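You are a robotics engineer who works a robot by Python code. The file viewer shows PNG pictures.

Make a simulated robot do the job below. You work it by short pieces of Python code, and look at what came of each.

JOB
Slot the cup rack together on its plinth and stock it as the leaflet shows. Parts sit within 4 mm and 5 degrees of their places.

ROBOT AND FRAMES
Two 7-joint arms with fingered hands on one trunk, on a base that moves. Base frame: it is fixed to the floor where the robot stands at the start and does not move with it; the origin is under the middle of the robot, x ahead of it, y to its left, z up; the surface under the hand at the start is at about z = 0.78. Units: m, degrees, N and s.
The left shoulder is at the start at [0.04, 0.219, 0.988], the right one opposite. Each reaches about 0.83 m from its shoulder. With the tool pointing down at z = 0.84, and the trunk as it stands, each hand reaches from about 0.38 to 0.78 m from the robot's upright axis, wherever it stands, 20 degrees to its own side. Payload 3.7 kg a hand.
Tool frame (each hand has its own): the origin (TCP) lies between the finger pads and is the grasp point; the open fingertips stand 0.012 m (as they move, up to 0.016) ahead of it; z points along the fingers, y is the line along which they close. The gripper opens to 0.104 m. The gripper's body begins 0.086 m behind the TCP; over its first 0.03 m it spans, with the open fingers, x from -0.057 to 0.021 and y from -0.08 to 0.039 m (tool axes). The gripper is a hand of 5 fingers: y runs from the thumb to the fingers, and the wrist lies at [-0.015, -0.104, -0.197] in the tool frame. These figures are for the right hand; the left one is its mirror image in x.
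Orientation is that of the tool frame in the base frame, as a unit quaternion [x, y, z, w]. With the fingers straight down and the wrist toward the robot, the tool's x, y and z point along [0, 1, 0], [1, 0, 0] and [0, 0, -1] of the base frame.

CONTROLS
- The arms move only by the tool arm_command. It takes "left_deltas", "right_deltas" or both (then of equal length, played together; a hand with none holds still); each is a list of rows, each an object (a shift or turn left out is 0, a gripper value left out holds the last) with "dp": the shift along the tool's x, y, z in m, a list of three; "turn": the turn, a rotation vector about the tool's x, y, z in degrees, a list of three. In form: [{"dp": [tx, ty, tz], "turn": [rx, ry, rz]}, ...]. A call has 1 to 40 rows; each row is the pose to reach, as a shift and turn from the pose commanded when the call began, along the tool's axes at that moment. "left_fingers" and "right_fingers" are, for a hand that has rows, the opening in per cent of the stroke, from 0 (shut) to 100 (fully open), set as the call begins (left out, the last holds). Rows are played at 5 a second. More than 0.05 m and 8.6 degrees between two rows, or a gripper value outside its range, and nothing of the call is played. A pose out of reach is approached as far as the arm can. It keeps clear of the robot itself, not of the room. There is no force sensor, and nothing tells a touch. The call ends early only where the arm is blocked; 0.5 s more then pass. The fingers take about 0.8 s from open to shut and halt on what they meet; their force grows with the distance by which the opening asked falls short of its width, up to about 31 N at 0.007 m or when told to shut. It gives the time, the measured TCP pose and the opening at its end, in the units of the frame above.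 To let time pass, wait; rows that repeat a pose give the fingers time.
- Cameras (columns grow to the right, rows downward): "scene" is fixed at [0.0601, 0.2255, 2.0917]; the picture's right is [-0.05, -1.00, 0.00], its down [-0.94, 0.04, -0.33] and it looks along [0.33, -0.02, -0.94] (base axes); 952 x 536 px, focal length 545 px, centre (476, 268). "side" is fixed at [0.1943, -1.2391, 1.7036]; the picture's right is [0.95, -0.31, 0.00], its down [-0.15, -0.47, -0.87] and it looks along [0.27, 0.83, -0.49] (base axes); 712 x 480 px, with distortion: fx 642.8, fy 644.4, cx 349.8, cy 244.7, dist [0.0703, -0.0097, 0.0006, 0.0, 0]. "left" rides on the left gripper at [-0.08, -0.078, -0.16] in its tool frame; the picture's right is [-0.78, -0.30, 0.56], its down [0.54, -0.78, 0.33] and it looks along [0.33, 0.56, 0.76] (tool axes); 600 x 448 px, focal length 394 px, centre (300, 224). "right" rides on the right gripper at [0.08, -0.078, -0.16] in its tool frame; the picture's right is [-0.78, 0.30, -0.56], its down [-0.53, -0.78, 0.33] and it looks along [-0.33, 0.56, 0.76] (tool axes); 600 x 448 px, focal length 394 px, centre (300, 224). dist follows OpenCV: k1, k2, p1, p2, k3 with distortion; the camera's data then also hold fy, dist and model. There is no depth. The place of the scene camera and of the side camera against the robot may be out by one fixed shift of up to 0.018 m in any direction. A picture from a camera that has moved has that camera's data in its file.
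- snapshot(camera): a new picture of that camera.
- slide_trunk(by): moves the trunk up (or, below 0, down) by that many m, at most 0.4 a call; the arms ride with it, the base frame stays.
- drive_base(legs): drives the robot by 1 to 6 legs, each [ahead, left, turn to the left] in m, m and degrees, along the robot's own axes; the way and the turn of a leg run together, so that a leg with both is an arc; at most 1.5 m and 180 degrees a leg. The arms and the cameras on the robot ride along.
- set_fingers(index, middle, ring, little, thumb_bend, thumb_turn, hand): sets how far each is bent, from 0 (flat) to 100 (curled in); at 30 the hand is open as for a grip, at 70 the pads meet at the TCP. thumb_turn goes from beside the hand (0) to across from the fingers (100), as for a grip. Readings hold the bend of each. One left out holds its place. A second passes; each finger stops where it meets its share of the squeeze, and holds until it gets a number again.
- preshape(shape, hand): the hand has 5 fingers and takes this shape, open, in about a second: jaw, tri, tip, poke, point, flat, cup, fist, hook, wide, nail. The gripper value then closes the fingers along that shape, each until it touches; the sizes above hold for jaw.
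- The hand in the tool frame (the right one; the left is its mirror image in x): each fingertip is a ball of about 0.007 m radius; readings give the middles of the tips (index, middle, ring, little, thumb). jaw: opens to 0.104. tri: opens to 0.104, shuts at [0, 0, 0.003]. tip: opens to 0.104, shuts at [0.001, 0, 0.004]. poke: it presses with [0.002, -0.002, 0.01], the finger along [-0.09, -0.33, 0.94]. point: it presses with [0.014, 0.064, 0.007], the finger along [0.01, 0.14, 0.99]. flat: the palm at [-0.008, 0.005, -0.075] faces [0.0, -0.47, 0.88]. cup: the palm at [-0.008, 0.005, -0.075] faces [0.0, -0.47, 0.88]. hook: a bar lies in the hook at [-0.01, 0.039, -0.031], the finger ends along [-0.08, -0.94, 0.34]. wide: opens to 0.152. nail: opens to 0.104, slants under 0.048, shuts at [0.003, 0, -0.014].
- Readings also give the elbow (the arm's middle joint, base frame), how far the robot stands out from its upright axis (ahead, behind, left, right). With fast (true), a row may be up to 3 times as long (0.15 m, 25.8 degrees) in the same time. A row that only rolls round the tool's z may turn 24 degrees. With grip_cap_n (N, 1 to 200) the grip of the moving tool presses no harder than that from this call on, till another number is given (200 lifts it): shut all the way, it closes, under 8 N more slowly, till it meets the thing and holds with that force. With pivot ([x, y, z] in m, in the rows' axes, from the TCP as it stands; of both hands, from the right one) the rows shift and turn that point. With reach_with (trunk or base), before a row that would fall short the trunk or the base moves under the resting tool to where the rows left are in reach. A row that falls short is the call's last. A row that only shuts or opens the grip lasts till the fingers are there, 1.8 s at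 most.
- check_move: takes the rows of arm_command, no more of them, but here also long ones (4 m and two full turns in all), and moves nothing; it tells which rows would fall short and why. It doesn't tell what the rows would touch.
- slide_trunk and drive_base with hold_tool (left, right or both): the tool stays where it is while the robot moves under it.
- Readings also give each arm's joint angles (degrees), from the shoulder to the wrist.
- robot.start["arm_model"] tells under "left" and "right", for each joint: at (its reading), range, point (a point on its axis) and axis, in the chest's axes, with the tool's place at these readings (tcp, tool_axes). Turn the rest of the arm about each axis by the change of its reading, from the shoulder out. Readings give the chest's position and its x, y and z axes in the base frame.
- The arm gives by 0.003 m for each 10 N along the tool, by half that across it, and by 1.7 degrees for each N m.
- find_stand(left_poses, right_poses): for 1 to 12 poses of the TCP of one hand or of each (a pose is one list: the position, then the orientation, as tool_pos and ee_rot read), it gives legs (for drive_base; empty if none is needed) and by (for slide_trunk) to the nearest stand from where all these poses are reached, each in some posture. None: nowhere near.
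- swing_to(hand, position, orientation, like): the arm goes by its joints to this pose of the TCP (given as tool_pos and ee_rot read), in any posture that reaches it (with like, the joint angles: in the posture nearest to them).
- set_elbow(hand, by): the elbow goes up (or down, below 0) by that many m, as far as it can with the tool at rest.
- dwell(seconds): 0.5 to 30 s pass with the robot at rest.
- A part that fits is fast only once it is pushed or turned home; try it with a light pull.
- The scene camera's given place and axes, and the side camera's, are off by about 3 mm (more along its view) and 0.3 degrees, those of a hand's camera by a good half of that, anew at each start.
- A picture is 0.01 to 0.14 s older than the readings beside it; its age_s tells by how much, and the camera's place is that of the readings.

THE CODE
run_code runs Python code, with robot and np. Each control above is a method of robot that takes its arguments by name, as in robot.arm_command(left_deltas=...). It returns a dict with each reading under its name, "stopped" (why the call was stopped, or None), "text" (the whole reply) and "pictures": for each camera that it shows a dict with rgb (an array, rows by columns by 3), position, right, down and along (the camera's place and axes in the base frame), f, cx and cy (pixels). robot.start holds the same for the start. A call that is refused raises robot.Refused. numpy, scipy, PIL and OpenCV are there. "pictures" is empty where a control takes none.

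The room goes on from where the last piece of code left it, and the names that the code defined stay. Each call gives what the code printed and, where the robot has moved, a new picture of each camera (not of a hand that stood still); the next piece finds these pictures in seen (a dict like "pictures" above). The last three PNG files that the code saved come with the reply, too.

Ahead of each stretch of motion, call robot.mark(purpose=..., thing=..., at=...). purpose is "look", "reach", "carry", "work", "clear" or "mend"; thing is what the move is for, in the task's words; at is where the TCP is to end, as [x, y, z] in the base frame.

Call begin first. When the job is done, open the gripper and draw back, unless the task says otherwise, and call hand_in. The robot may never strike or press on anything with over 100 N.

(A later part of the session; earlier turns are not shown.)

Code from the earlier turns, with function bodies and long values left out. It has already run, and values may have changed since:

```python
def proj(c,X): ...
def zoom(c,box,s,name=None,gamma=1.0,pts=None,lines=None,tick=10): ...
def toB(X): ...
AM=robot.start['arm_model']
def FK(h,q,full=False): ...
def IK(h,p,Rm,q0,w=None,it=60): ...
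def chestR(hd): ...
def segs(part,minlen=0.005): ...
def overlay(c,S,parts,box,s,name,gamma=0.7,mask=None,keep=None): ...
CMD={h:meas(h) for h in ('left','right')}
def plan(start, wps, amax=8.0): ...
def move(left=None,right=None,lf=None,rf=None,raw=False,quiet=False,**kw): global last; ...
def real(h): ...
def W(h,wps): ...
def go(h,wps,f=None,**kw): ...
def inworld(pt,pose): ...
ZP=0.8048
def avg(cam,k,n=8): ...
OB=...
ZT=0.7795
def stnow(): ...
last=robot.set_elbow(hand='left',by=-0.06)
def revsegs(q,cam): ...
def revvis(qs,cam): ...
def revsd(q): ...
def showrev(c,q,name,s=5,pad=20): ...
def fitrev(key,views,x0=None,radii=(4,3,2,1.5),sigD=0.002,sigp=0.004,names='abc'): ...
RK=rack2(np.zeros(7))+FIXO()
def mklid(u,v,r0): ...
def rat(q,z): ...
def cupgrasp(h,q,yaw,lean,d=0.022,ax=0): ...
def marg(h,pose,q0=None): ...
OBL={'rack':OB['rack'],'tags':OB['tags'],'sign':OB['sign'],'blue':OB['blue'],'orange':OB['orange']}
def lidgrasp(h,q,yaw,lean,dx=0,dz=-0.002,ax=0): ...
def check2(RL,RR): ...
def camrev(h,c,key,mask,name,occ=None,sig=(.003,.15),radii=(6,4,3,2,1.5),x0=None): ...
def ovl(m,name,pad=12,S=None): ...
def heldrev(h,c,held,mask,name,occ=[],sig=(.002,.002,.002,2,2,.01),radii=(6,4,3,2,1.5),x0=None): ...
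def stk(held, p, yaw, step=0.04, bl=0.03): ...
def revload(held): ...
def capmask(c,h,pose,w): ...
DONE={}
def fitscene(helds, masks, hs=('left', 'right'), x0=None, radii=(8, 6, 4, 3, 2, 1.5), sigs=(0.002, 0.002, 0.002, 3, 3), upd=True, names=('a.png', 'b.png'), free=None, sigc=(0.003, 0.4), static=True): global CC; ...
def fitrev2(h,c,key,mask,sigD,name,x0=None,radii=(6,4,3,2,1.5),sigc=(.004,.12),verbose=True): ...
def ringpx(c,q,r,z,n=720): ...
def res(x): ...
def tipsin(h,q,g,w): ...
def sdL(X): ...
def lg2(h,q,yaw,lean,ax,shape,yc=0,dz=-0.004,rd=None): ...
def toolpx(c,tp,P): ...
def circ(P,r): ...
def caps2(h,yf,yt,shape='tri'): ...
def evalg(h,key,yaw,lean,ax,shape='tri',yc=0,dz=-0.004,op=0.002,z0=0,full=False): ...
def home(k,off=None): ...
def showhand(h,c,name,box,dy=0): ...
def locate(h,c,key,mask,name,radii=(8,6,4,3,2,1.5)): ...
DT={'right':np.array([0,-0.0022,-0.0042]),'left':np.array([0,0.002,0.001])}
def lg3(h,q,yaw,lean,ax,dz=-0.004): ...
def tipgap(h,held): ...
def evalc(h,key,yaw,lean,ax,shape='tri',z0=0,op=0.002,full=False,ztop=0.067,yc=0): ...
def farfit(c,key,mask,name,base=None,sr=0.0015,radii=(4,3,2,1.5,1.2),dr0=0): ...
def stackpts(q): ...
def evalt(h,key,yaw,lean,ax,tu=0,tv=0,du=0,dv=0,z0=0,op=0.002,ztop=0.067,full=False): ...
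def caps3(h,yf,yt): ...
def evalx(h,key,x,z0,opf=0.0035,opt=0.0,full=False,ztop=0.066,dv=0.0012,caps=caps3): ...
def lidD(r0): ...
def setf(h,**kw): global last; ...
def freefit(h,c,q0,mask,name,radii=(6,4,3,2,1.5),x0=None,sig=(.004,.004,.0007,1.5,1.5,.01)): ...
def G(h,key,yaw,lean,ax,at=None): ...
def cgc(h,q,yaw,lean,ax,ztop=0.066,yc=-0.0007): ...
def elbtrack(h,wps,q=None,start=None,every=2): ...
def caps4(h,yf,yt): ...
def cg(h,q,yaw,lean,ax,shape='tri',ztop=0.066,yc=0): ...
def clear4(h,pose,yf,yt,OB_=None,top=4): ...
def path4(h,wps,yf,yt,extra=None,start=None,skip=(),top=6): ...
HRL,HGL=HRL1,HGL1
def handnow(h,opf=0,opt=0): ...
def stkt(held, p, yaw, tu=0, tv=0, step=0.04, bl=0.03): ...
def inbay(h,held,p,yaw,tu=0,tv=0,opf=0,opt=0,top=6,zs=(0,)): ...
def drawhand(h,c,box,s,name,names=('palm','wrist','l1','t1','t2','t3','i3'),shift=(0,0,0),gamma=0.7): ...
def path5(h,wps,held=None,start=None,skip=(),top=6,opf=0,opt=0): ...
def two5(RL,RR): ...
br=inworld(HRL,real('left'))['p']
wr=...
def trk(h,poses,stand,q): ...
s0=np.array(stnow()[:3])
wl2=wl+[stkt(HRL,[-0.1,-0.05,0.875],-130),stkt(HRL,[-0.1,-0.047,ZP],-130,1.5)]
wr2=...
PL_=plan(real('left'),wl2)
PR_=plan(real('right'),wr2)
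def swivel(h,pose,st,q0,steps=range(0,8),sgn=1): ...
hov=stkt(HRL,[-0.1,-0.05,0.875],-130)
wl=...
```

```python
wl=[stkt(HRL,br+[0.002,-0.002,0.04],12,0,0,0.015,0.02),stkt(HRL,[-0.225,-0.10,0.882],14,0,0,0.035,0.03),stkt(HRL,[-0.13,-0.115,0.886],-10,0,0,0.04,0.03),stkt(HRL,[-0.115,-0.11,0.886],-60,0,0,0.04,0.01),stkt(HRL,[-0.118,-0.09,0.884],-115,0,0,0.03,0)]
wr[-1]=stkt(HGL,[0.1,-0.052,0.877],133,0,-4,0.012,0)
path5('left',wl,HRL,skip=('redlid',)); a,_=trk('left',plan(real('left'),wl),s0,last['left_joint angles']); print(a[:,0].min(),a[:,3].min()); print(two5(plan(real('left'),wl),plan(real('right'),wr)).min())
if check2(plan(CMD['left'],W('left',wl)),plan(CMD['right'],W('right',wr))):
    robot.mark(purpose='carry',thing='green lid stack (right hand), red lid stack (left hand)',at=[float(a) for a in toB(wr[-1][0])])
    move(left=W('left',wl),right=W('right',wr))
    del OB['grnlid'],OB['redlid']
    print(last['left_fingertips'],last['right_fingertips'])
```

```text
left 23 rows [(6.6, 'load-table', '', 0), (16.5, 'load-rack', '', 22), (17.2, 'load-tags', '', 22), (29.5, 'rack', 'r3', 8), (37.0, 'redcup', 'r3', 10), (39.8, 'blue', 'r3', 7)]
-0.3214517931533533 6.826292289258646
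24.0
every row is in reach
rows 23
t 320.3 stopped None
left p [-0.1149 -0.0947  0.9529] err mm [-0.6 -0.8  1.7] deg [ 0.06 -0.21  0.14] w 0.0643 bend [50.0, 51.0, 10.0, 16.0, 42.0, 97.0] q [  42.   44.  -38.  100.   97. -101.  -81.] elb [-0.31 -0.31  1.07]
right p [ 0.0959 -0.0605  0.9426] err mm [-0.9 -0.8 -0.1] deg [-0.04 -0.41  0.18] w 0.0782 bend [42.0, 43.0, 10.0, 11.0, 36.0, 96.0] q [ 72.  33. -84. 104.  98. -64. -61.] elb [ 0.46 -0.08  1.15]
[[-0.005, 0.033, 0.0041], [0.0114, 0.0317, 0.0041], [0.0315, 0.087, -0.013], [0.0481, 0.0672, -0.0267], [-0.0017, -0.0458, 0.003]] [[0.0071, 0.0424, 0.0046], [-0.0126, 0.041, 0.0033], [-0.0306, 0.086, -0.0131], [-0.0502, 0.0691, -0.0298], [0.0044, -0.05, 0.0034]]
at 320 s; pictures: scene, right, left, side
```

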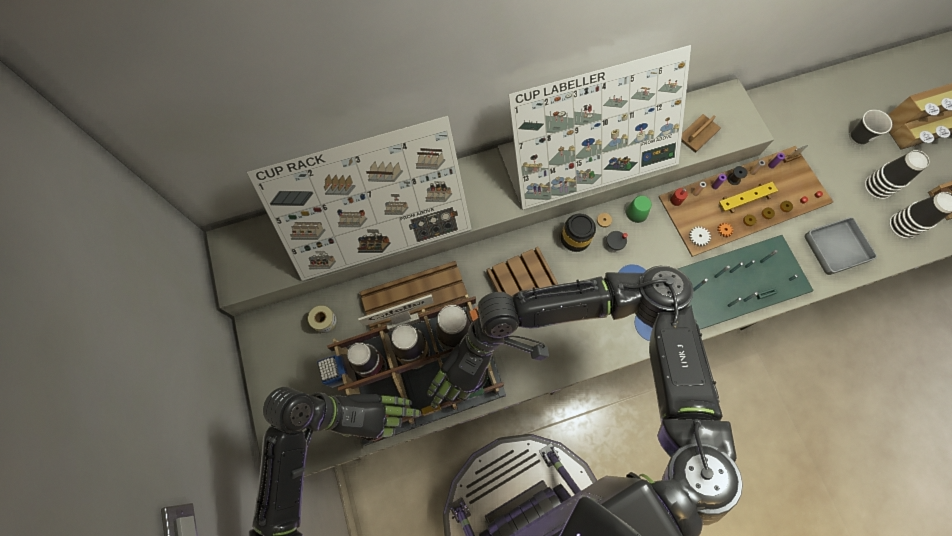

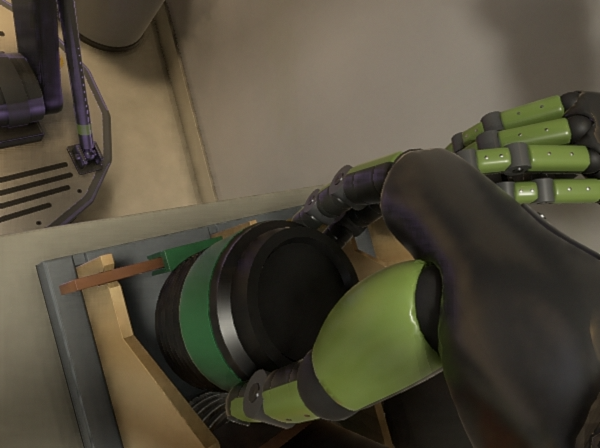

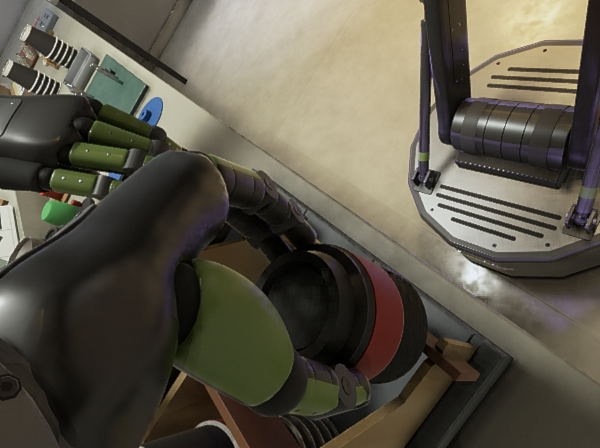

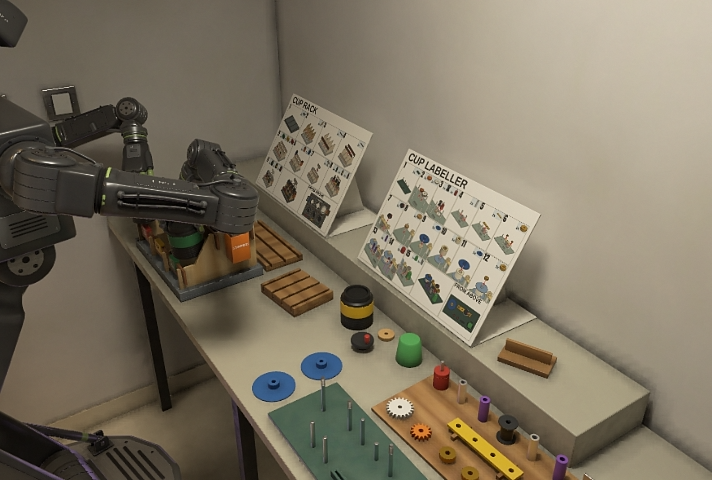

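```python
mGR=[[(600,250),(450,135),(385,135),(330,165),(300,190),(288,222),(325,232),(345,250),(385,228),(385,250),(360,262),(308,350),(255,368),(225,388),(218,410),(240,428),(340,428),(425,365),(460,448),(600,448)]]
mRL=[[(0,250),(150,135),(215,135),(275,168),(312,205),(320,245),(290,255),(268,262),(225,232),(215,250),(245,268),(292,350),(345,360),(374,380),(372,410),(350,422),(260,422),(175,365),(140,448),(0,448)]]
o=fitscene({'left':HRL,'right':HGL},{'left':mRL,'right':mGR},radii=(6,4,3,2,1.5),sigc=(.003,.25))
```

```text
n,med [(659, 0.32), (830, 0.19)]
off left [-0.9 -0.9  2.2] [0.55 0.2  1.1 ]
off right [-1.6 -0.7 -3.8] [ 0.1  -0.72 -0.01]
left bottom [-0.1181 -0.0889  0.8849] axis [-0.6  -1.06] slip [-0.9 -0.1 -0.1] sd [0.2 0.1 0.3]
right bottom [ 0.0987 -0.0526  0.8751] axis [-0.17 -5.  ] slip [-1.3 -1.3 -1.5] sd [0.1 0.  0.2]
sway -0.33
at 320 s; pictures: a.png, b.png
```

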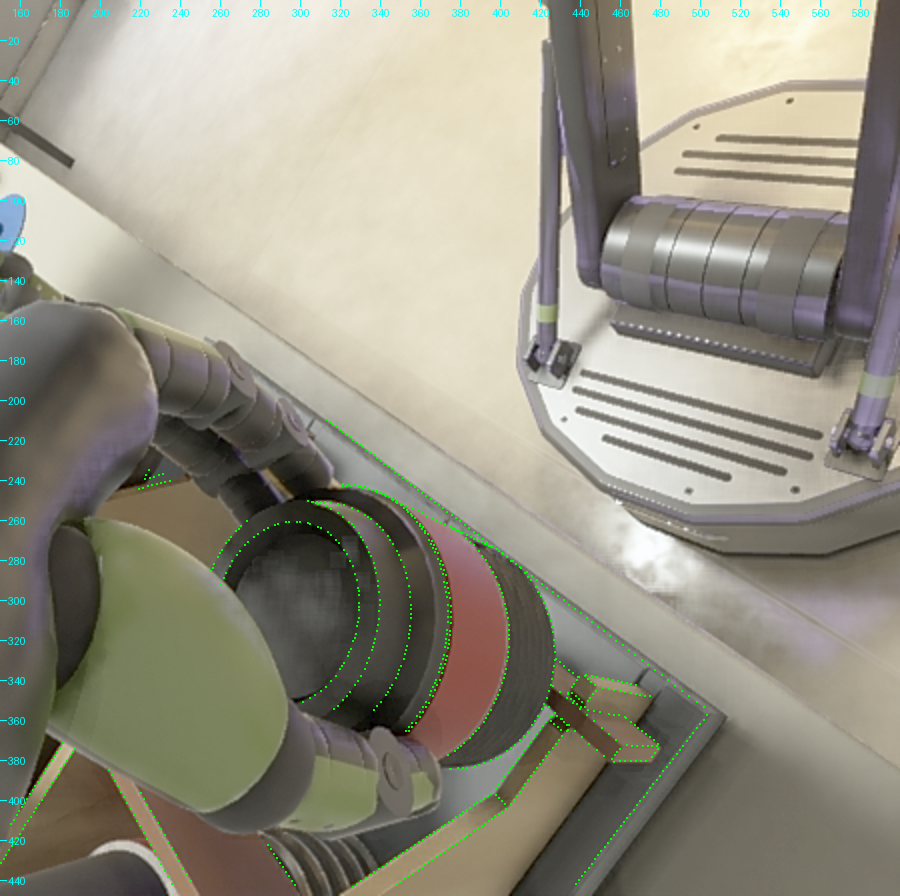

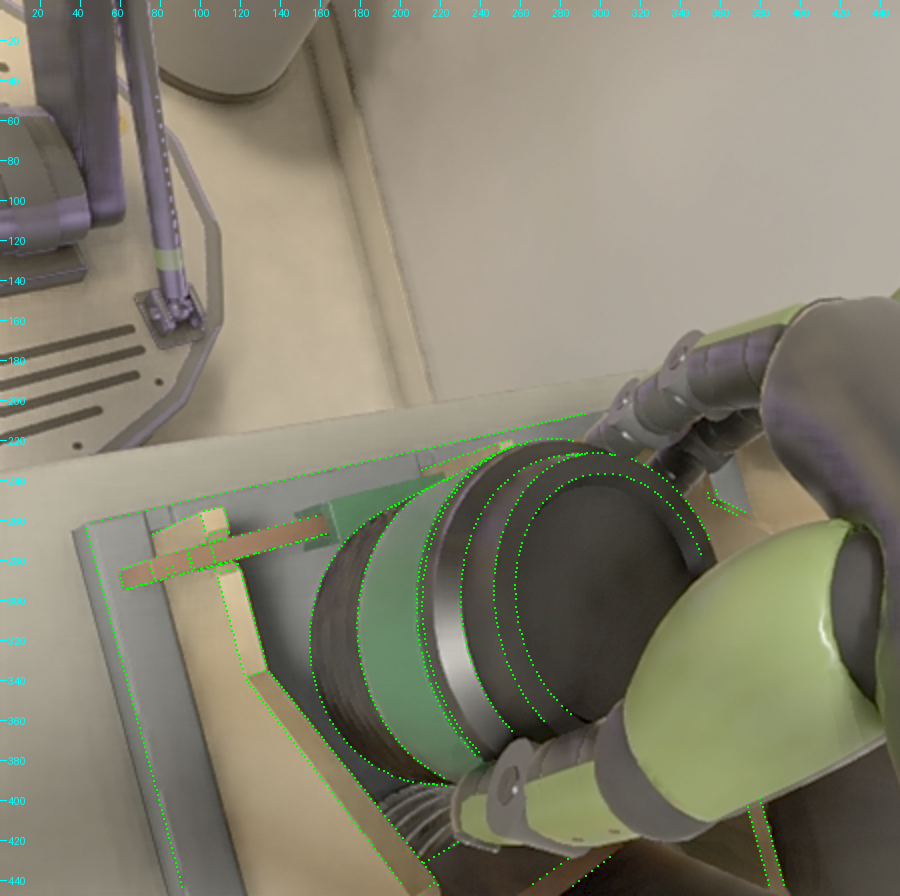

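```python
HRL,HGL=o['left'],o['right']
c=CC['right']; tags=RK[7:10]; qg=inworld(HGL,real('right'))
S=np.concatenate([segs(p) for p in tags+[RK[4],RK[3],RK[5]]]+[revsegs(qg,c)])
overlay(c,S,RK,(95,215,245,335),8,'a.png',keep=revvis([qg],c),gamma=0.55)
zoom(c,(95,215,245,335),8,'b.png',gamma=0.55)
cD=avg('side','sd',8); overlay(cD,S,RK,(130,215,240,305),10,'c.png',keep=revvis([qg],cD),gamma=0.6)
```

```text
at 320 s; pictures: a.png, b.png, c.png
```

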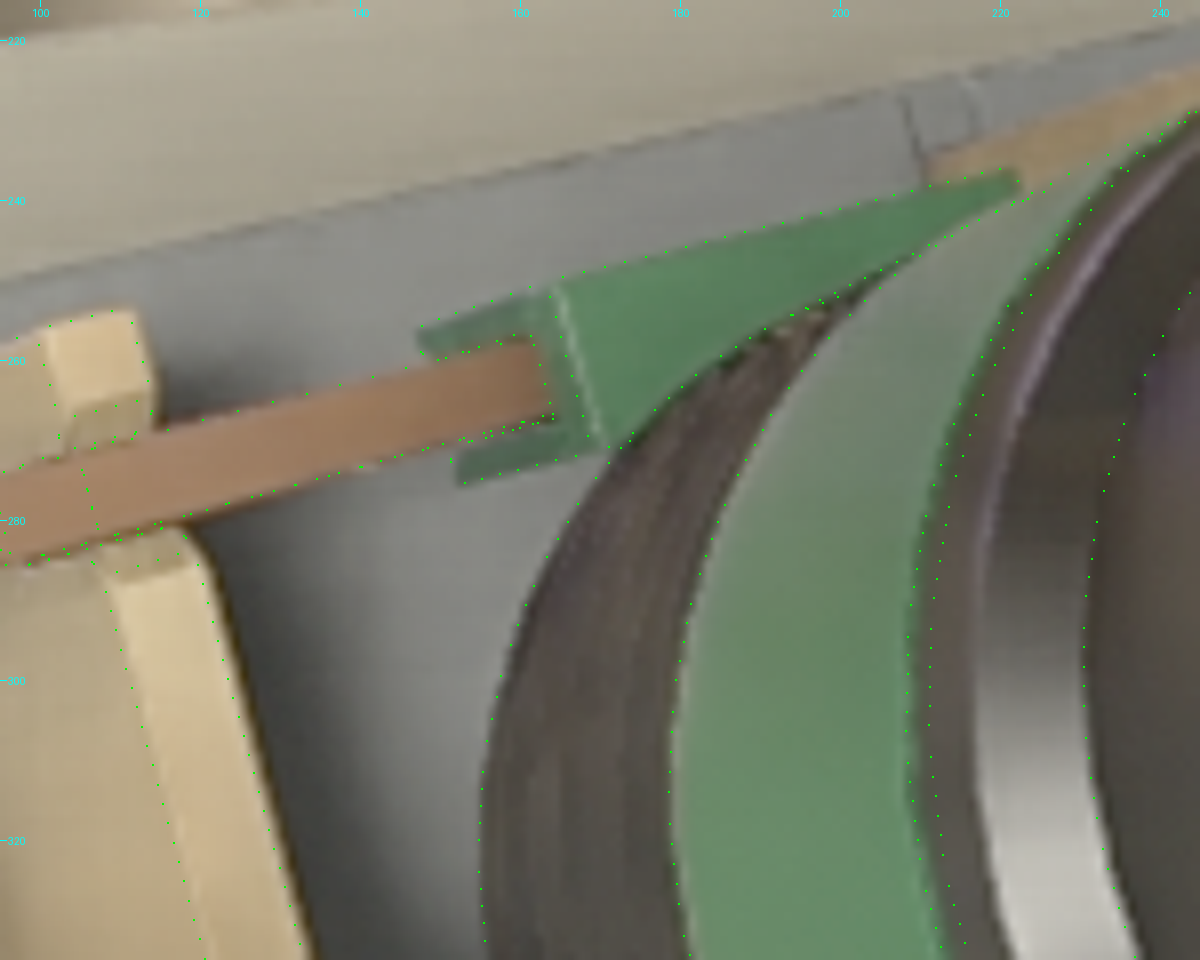

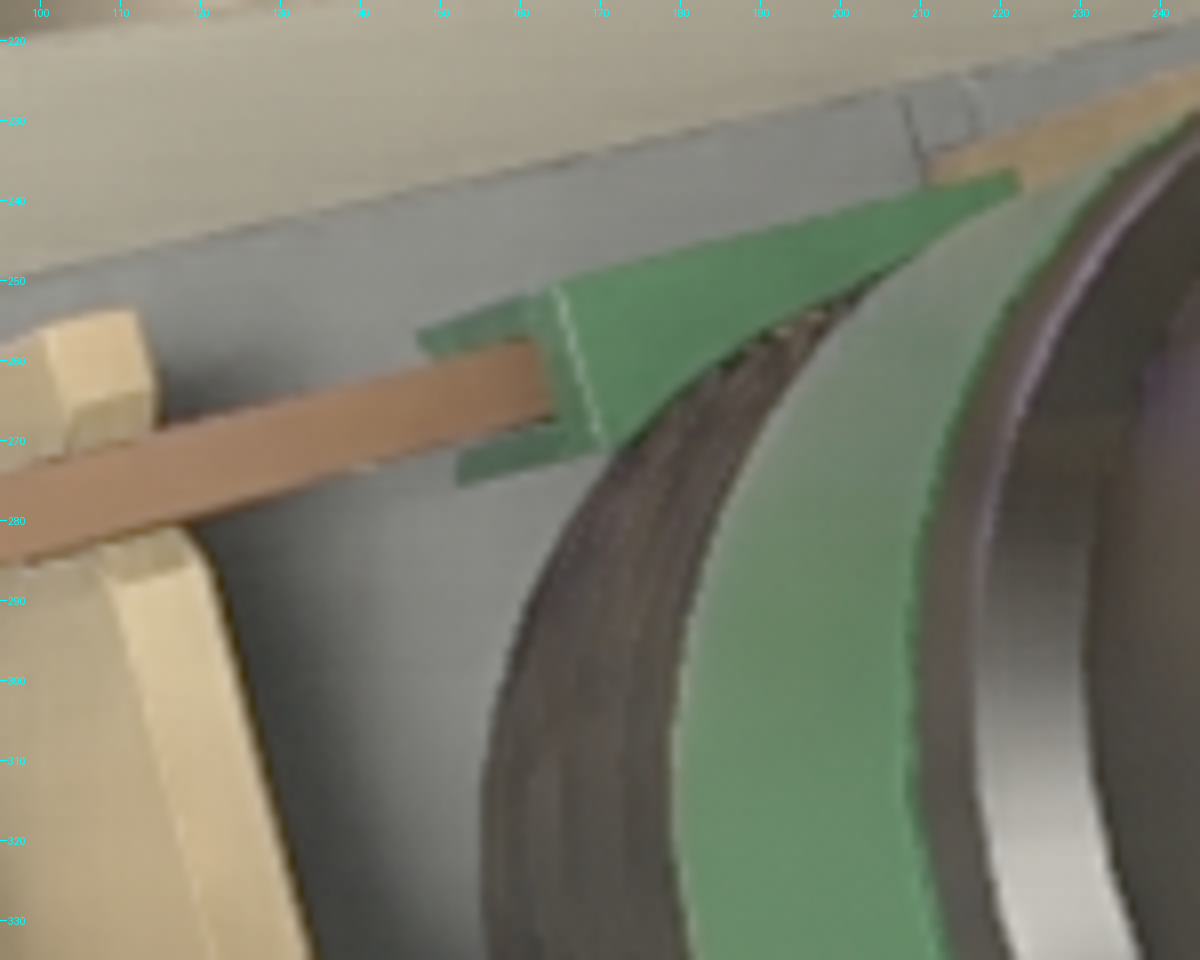

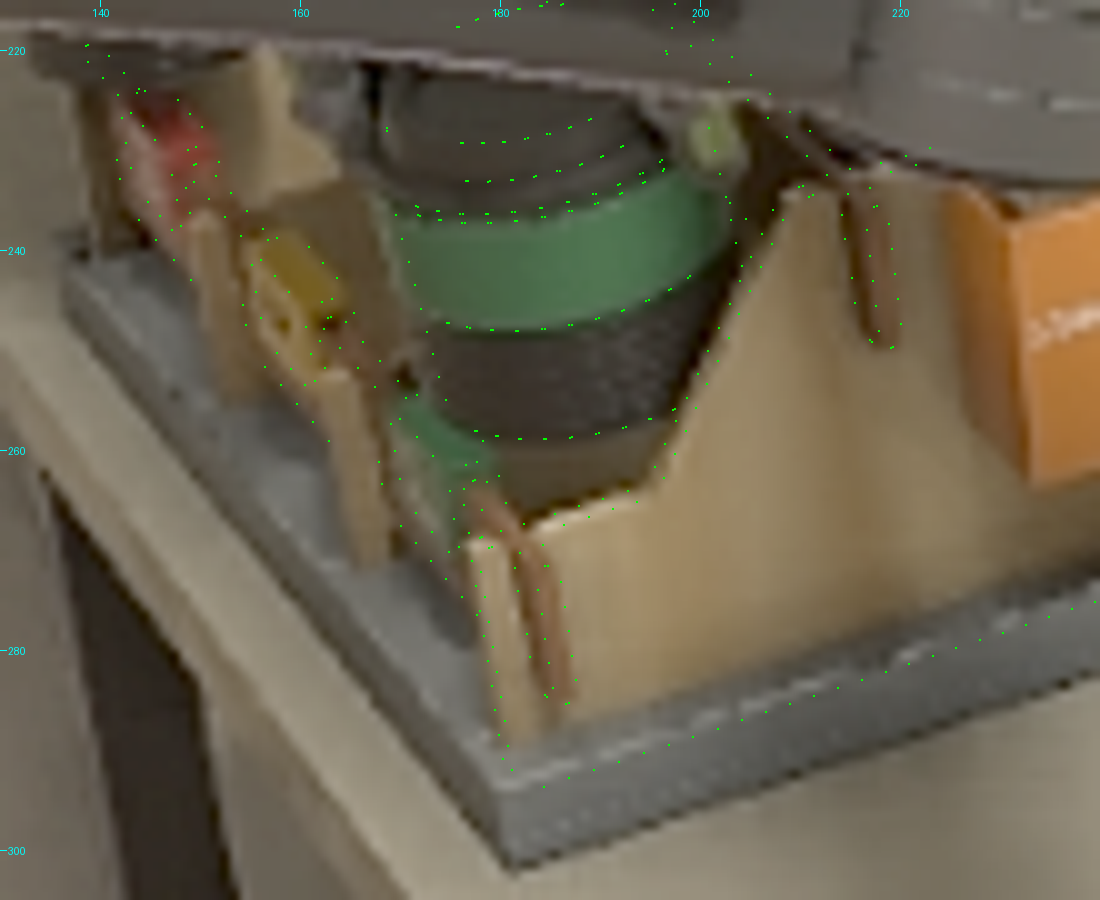

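```python
def gaps(q):
    Y=stackpts2(q); d=OBL['rack'](Y); t=OBL['tags'](Y)
    fr=Y[(Y[:,2]<0.8668)&(Y[:,2]>0.8388)]; mid=Y[(Y[:,2]>0.8912)&(Y[:,2]<0.9312)]; u0=round(q['p'][0],1)
    return dict(front=round(float((fr[:,1].min() if len(fr) else Y[Y[:,2].argsort()[:100],1].min())+0.0878)*1000,1),mid=round(float(-0.003-mid[:,1].max())*1000,1) if len(mid) else None,left=round(float(Y[:,0].min()-u0+0.047)*1000,1),right=round(float(u0+0.047-Y[:,0].max())*1000,1),low=round(float(Y[:,2].min()),4))
def stackpts2(q):
    a=np.linspace(0,2*np.pi,96,endpoint=False); r=q['D']['r0']
    return np.array([[r*np.cos(t),r*np.sin(t),z] for z in np.linspace(0,0.067,34) for t in a])@q['R'].T+q['p']
def axp(z,va,tv,u=0.0992): return [u,va+(0.8668-z)*np.tan(np.radians(-tv)),z]
steps=[(0.874,-0.0444,-5,-1.5),(0.86,-0.0444,-5,-1.7),(0.84,-0.0446,-4,-1.9),(0.825,-0.0449,-2.5,-1.9),(0.815,-0.0452,-1,-1.9),(0.8085,-0.0455,0,-1.9)]
for z,va,tv,tu in steps:
    w=stkt(HGL,axp(z,va,tv),133,tu,tv); print(z,np.round(axp(z,va,tv),4),gaps(inworld(HGL,w[:2])),inbay('right',HGL,axp(z,va,tv),133,tu,tv,top=4))
z,va,tv,tu=steps[0]
wr=[stkt(HGL,axp(z,va,tv),133,tu,tv,0.004,0)]
robot.mark(purpose='carry',thing='green lid stack',at=[float(a) for a in toB(wr[-1][0])])
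go('right',wr)
o=fitscene({'right':HGL},{'right':mGR},hs=('right',),names=('b.png',),radii=(4,3,2,1.5),sigc=(.003,.15))
HGL=o['right']; print(gaps(inworld(HGL,real('right'))))
```

```text
0.874 [ 0.0992 -0.045   0.874 ] {'front': 1.0, 'mid': 1.8, 'left': 2.9, 'right': 6.2, 'low': 0.8702} [(9.4, 't3'), (13.0, 'wrist'), (23.4, 't2'), (30.0, 'cam')]
0.86 [ 0.0992 -0.0438  0.86  ] {'front': 1.7, 'mid': 1.8, 'left': 2.6, 'right': 6.2, 'low': 0.8562} [(4.1, 't3'), (11.0, 't2'), (13.0, 'wrist'), (33.8, 'm3')]
0.84 [ 0.0992 -0.0427  0.84  ] {'front': 1.6, 'mid': 1.6, 'left': 2.4, 'right': 6.2, 'low': 0.8368} [(1.5, 't2'), (2.3, 't3'), (13.0, 'wrist'), (21.5, 'm3')]
0.825 [ 0.0992 -0.0431  0.825 ] {'front': 1.3, 'mid': 1.3, 'left': 2.4, 'right': 6.2, 'low': 0.8227} [(1.4, 't2'), (2.2, 't3'), (5.1, 'wrist'), (9.8, 't1')]
0.815 [ 0.0992 -0.0443  0.815 ] {'front': 1.0, 'mid': None, 'left': 2.4, 'right': 6.2, 'low': 0.8134} [(-0.0, 'wrist'), (1.3, 't2'), (2.1, 't3'), (4.2, 't1')]
0.8085 [ 0.0992 -0.0455  0.8085] {'front': 0.7, 'mid': None, 'left': 2.4, 'right': 6.2, 'low': 0.8071} [(-3.4, 'wrist'), (1.3, 't2'), (2.1, 't3'), (2.8, 't1')]
rows 2
t 321.2 stopped None
right p [ 0.0948 -0.0531  0.9406] err mm [-1.1 -1.  -0.9] deg [-0.05 -0.01 -0.08] w 0.0782 bend [42.0, 43.0, 10.0, 11.0, 36.0, 96.0] q [ 73.  32. -84. 102.  98. -66. -61.] elb [ 0.46 -0.08  1.15]
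n,med [(837, 0.2)]
off right [-2.3 -0.4 -3.6] [ 0.12 -0.5  -0.15]
right bottom [ 0.0983 -0.0447  0.8742] axis [-1.28 -5.01] slip [-0. -0. -0.] sd [0.1 0.  0.2]
sway -0.38
{'front': 1.3, 'mid': 1.5, 'left': 2.2, 'right': 7.1, 'low': 0.8704}
at 321 s; pictures: scene, right, side, b.png
```

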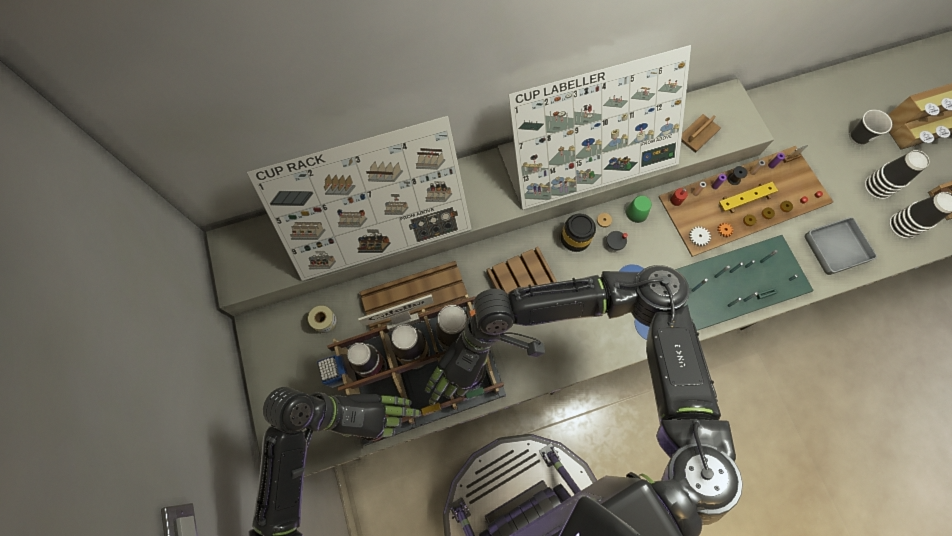

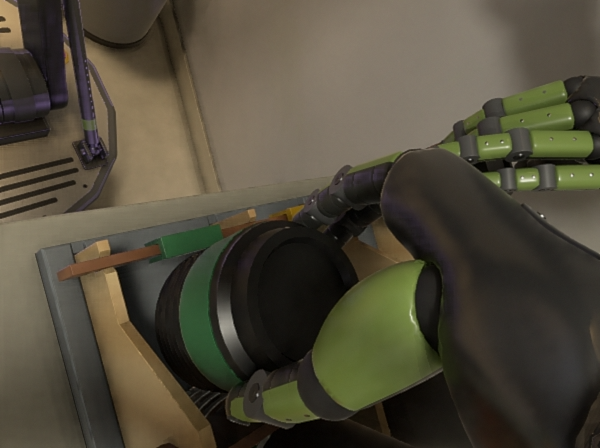

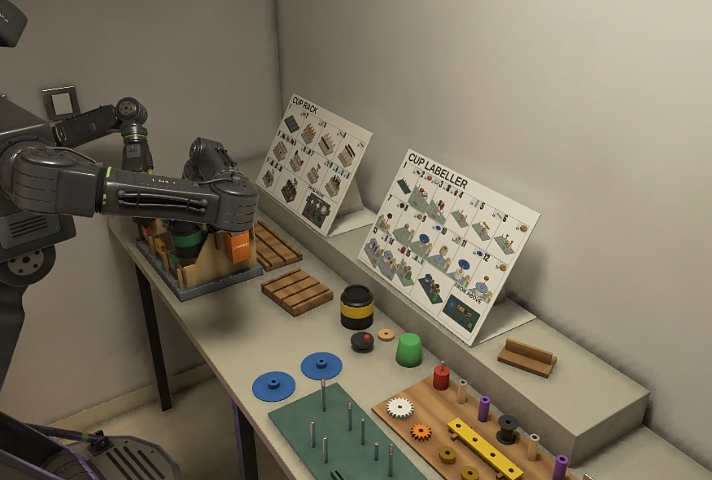

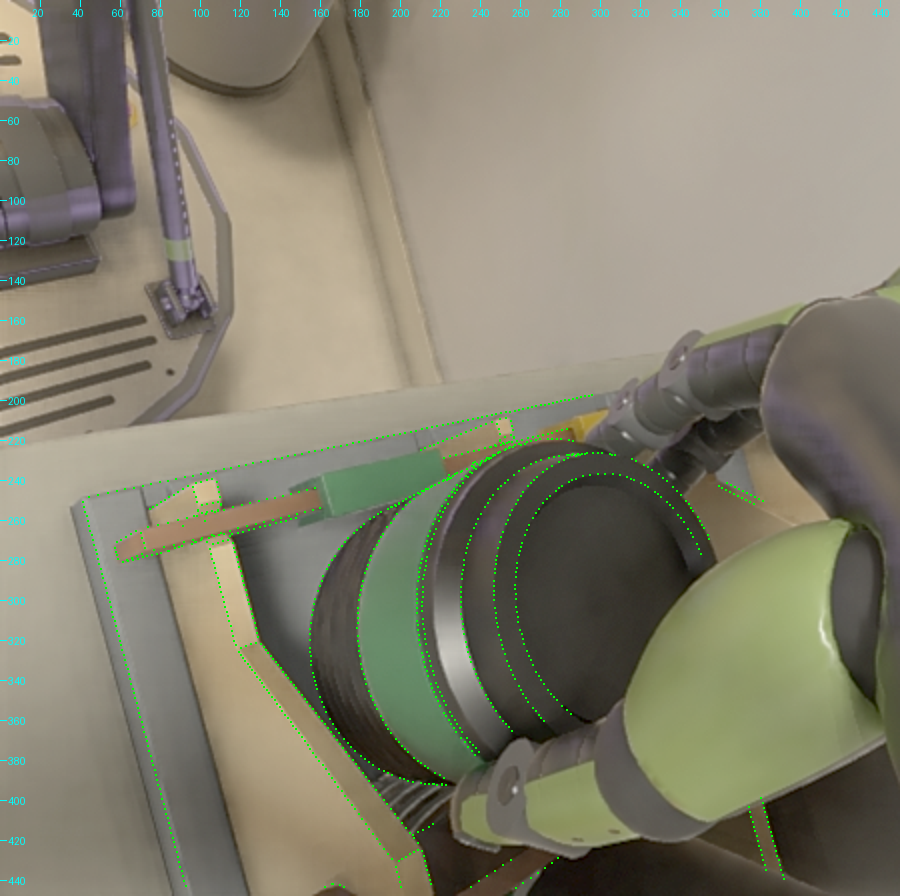

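```python
wr=[stkt(HGL,axp(0.86,-0.0444,-5,0.0988),133,-1.6,-5,0.006,0),stkt(HGL,axp(0.834,-0.0448,-3.6,0.0988),133,-1.7,-3.6,0.007,0)]
robot.mark(purpose='carry',thing='green lid stack',at=[float(a) for a in toB(wr[-1][0])])
go('right',wr)
o=fitscene({'right':HGL},{'right':mGR},hs=('right',),names=('b.png',),radii=(4,3,2,1.5),sigc=(.003,.15))
HGL=o['right']; print(gaps(inworld(HGL,real('right'))),last['right_fingertips'])
zoom(CC['right'],(130,330,370,448),5,'a.png',gamma=0.5,tick=20)
cS=avg('scene','sc',6); zoom(cS,(420,280,530,420),7,'c.png',gamma=0.6,tick=20)
```

```text
rows 7
t 322.8 stopped None
right p [ 0.0936 -0.0484  0.901 ] err mm [-2.2  0.2 -0.4] deg [0.29 0.01 0.15] w 0.0782 bend [42.0, 43.0, 10.0, 11.0, 36.0, 96.0] q [ 69.  30. -86.  97.  97. -63. -66.] elb [ 0.45 -0.08  1.14]
n,med [(799, 0.24)]
off right [-1.2  0.2 -2.9] [ 0.38 -0.38 -0.05]
right bottom [ 0.0995 -0.0419  0.8345] axis [-1.46 -3.9 ] slip [-0.2 -0.  -0.2] sd [0.2 0.  0.3]
sway -0.27
{'front': 2.1, 'mid': 1.1, 'left': 3.2, 'right': 5.9, 'low': 0.8314} [[0.0071, 0.0424, 0.0046], [-0.0126, 0.041, 0.0033], [-0.0306, 0.086, -0.0131], [-0.0502, 0.0691, -0.0298], [0.0044, -0.05, 0.0034]]
at 323 s; pictures: scene, right, side, b.png, a.png, c.png
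```

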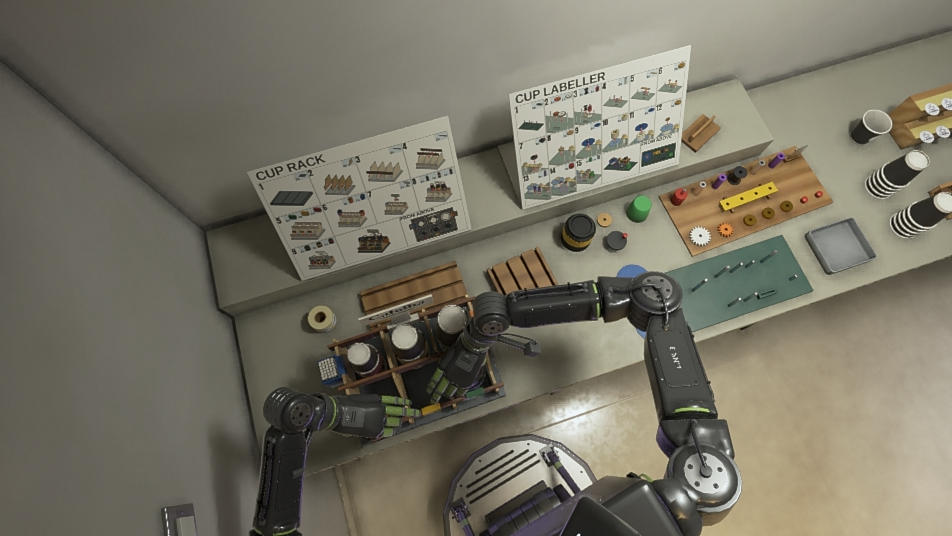

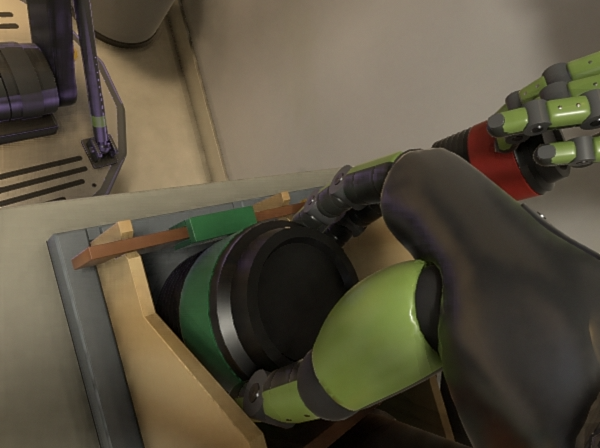

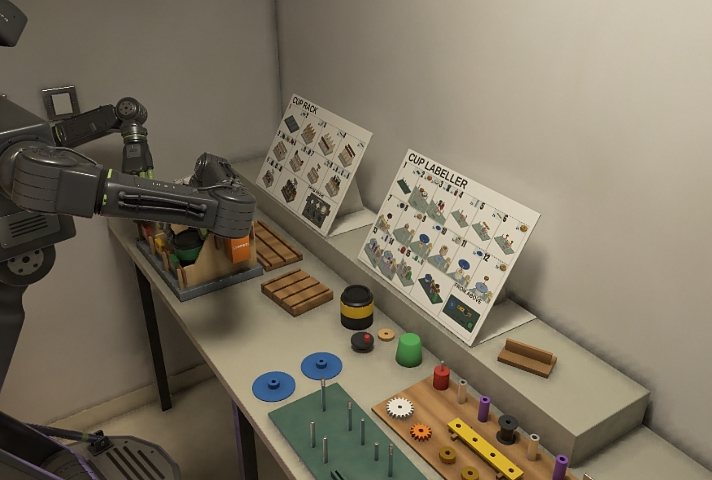

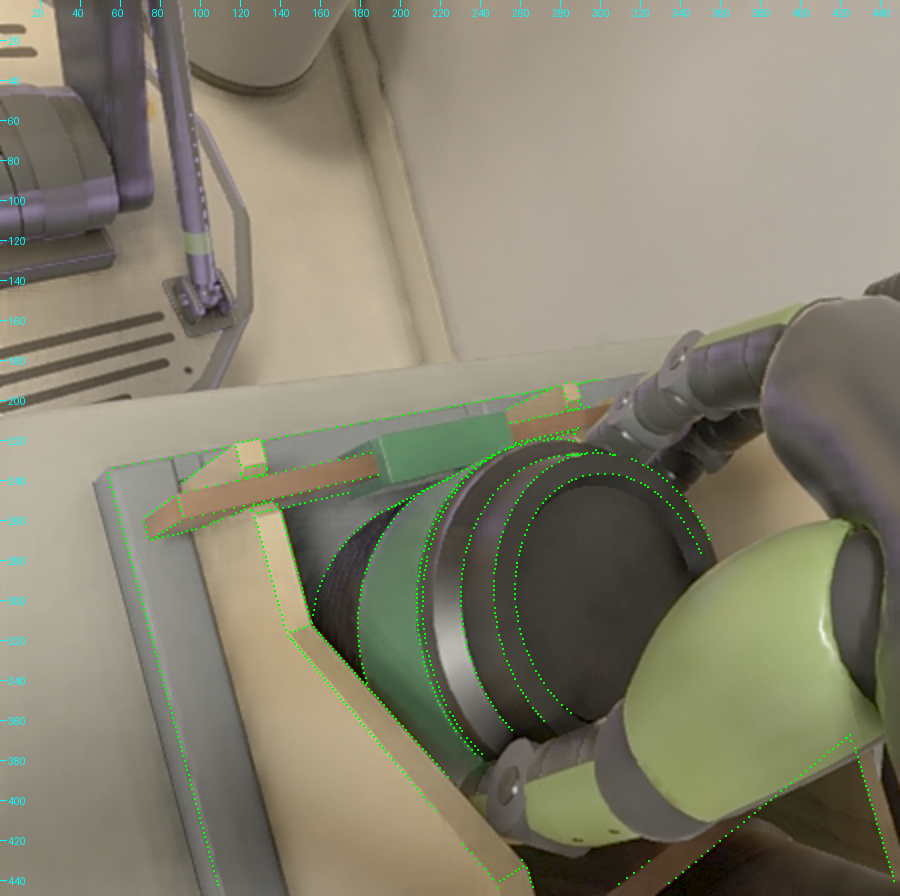

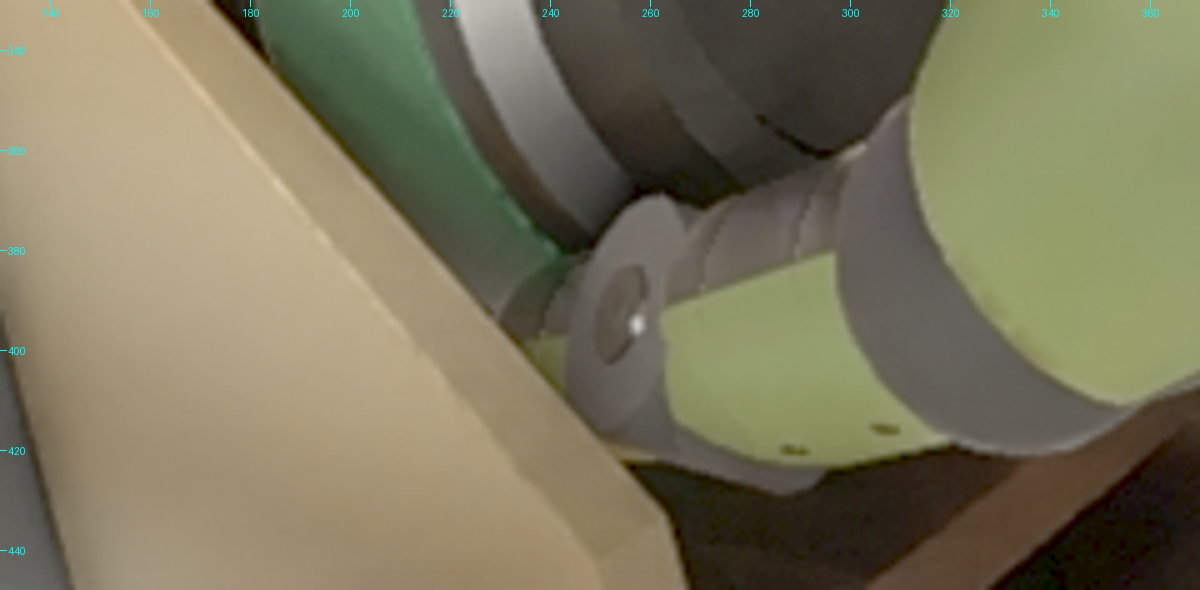

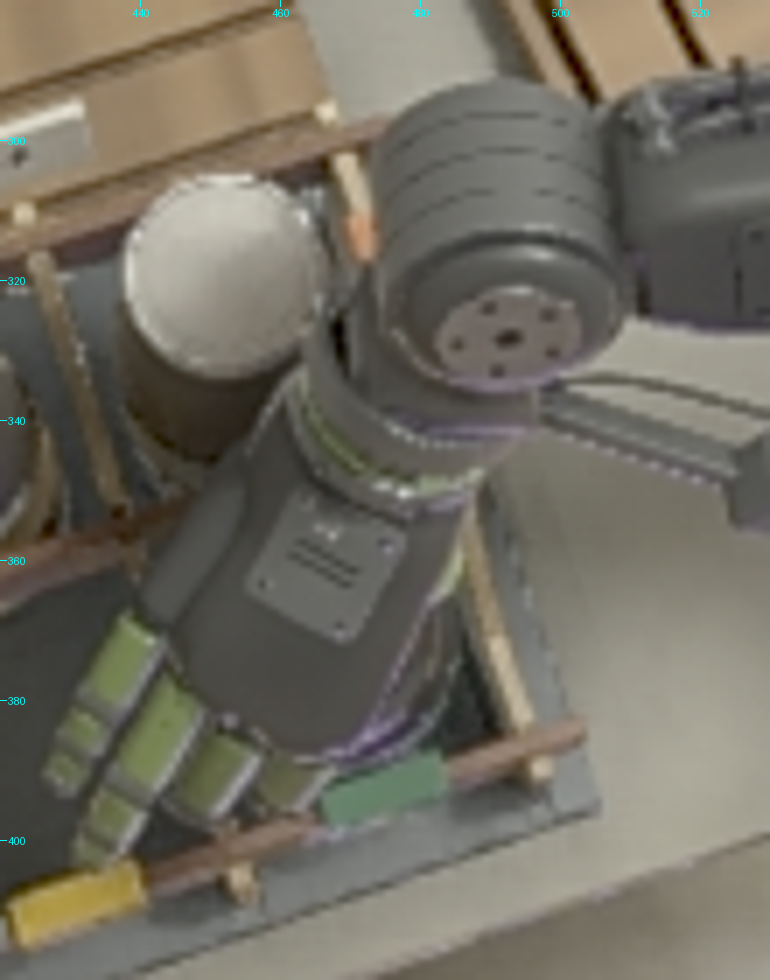

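```python
A0=np.array([-0.016,-0.045,-0.118]); A1=np.array([-0.015,-0.104,-0.197]); ad=(A1-A0)/np.linalg.norm(A1-A0); e1=np.array([1.,0,0]); e2=np.cross(ad,e1)
def wring(s,r): a=np.linspace(0,2*np.pi,48)[:,None]; return A0+DT['right']+ad*s+r*(np.cos(a)*e1+np.sin(a)*e2)
tp=real('right'); prof=[(0.0,0.031),(0.022,0.0305),(0.03,0.032),(0.045,0.033),(0.06,0.033)]
L=[np.array(proj(cS,toB(wring(s,r)@tp[1].T+tp[0]))) for s,r in prof]+[ringpx(cS,DONE['grncup'],0.028,0.2,60)]
zoom(cS,(430,290,520,380),11,'c.png',gamma=0.6,tick=20,lines=L)
WP=np.concatenate([wring(s,np.interp(s,*zip(*prof))) for s in np.arange(0,0.061,0.005)])
print('now',round(OB['grncup'](WP@tp[1].T+tp[0]).min()*1000,1))
for yaw,tu,tv,z in ((133,-1.9,0,0.8085),(133,-1.5,-0.5,0.8085),(132,-1.5,-0.5,0.8085),(131,-1.5,-0.5,0.8085),(131,-1.2,-1,0.809),(132,-1.2,-1,0.809)):
    b=axp(z,-0.0455,tv,0.0992); w=stkt(HGL,b,yaw,tu,tv); print(yaw,tu,tv,round(OB['grncup'](WP@w[1].T+w[0]).min()*1000,1),np.round(b,4),gaps(inworld(HGL,w[:2])),[x for x in inbay('right',HGL,b,yaw,tu,tv,opf=0.0035) if x[1]!='wrist'])
```

```text
now 19.5
133 -1.9 0 2.9 [ 0.0992 -0.0455  0.8085] {'front': 0.7, 'mid': None, 'left': 2.4, 'right': 6.2, 'low': 0.8071} [(1.2, 't2'), (2.0, 't3'), (2.8, 't1'), (2.9, 'palm'), (3.7, 'm3')]
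133 -1.5 -0.5 4.5 [ 0.0992 -0.045   0.8085] {'front': 0.7, 'mid': None, 'left': 2.9, 'right': 6.2, 'low': 0.8074} [(0.6, 't2'), (1.4, 't3'), (2.0, 't1'), (3.9, 'm3'), (4.1, 'palm')]
132 -1.5 -0.5 5.2 [ 0.0992 -0.045   0.8085] {'front': 0.7, 'mid': None, 'left': 2.9, 'right': 6.2, 'low': 0.8074} [(0.1, 't2'), (0.9, 't3'), (1.8, 't1'), (3.8, 'm3'), (4.3, 'palm')]
131 -1.5 -0.5 6.0 [ 0.0992 -0.045   0.8085] {'front': 0.7, 'mid': None, 'left': 2.9, 'right': 6.2, 'low': 0.8074} [(-0.4, 't2'), (0.4, 't3'), (1.5, 't1'), (3.7, 'm3'), (4.5, 'palm')]
131 -1.2 -1 7.5 [ 0.0992 -0.0445  0.809 ] {'front': 0.7, 'mid': None, 'left': 3.2, 'right': 6.2, 'low': 0.8079} [(-0.9, 't2'), (-0.1, 't3'), (1.2, 't1'), (4.2, 'm3'), (5.8, 'palm')]
132 -1.2 -1 6.8 [ 0.0992 -0.0445  0.809 ] {'front': 0.7, 'mid': None, 'left': 3.2, 'right': 6.2, 'low': 0.8079} [(-0.4, 't2'), (0.4, 't3'), (1.4, 't1'), (4.3, 'm3'), (5.6, 'palm')]
at 323 s; pictures: c.png
```

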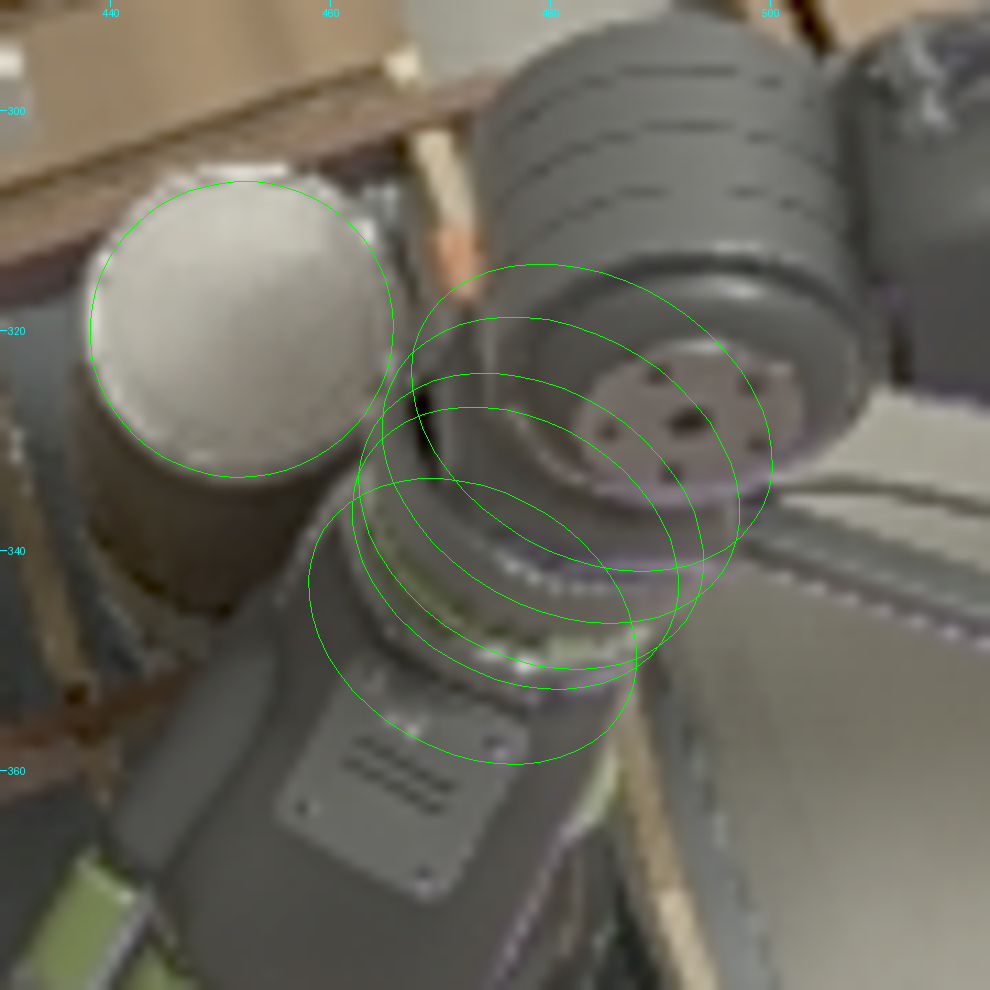

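```python
wr=[stkt(HGL,axp(0.82,-0.0451,-2.2,0.0993),133,-1.7,-2.2,0.007,0),stkt(HGL,axp(0.8082,-0.0455,-0.9,0.0993),133,-1.7,-0.9,0.005,0)]
for w in wr: print(gaps(inworld(HGL,w[:2])),round(OB['grncup'](WP@w[1].T+w[0]).min()*1000,1))
robot.mark(purpose='carry',thing='green lid stack',at=[float(a) for a in toB(wr[-1][0])])
go('right',wr)
o=fitscene({'right':HGL},{'right':mGR},hs=('right',),names=('b.png',),radii=(4,3,2,1.5),sigc=(.003,.15))
HGL=o['right']; print(gaps(inworld(HGL,real('right'))),last['right_fingertips'],last['right_bend'])
cS=avg('scene','sc',6); zoom(cS,(420,280,530,420),7,'c.png',gamma=0.6,tick=20,lines=[ringpx(cS,DONE['grncup'],0.028,0.2,60)])
```

```text
{'front': 1.1, 'mid': None, 'left': 2.7, 'right': 6.1, 'low': 0.818} 9.7
{'front': 0.7, 'mid': None, 'left': 2.7, 'right': 6.1, 'low': 0.8068} 5.2
rows 5
t 324.3 stopped None
right p [ 0.0946 -0.0486  0.8743] err mm [-0.8 -0.6 -1.1] deg [-0.06 -0.05 -0.01] w 0.0782 bend [42.0, 43.0, 10.0, 11.0, 36.0, 96.0] q [ 66.  29. -86.  92.  99. -64. -70.] elb [ 0.44 -0.08  1.12]
n,med [(755, 0.24)]
off right [-0.4  0.3 -3. ] [ 0.23 -0.24 -0.13]
right bottom [ 0.0999 -0.0446  0.8082] axis [-1.53 -0.72] slip [0.1 0.  0.1] sd [0.2 0.1 0.4]
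sway -0.07
{'front': 0.9, 'mid': None, 'left': 3.5, 'right': 5.5, 'low': 0.807} [[0.0071, 0.0424, 0.0046], [-0.0126, 0.041, 0.0033], [-0.0306, 0.086, -0.0131], [-0.0502, 0.0691, -0.0298], [0.0044, -0.05, 0.0034]] [42.0, 43.0, 10.0, 11.0, 36.0, 96.0]
at 324 s; pictures: scene, right, side, b.png, c.png
```

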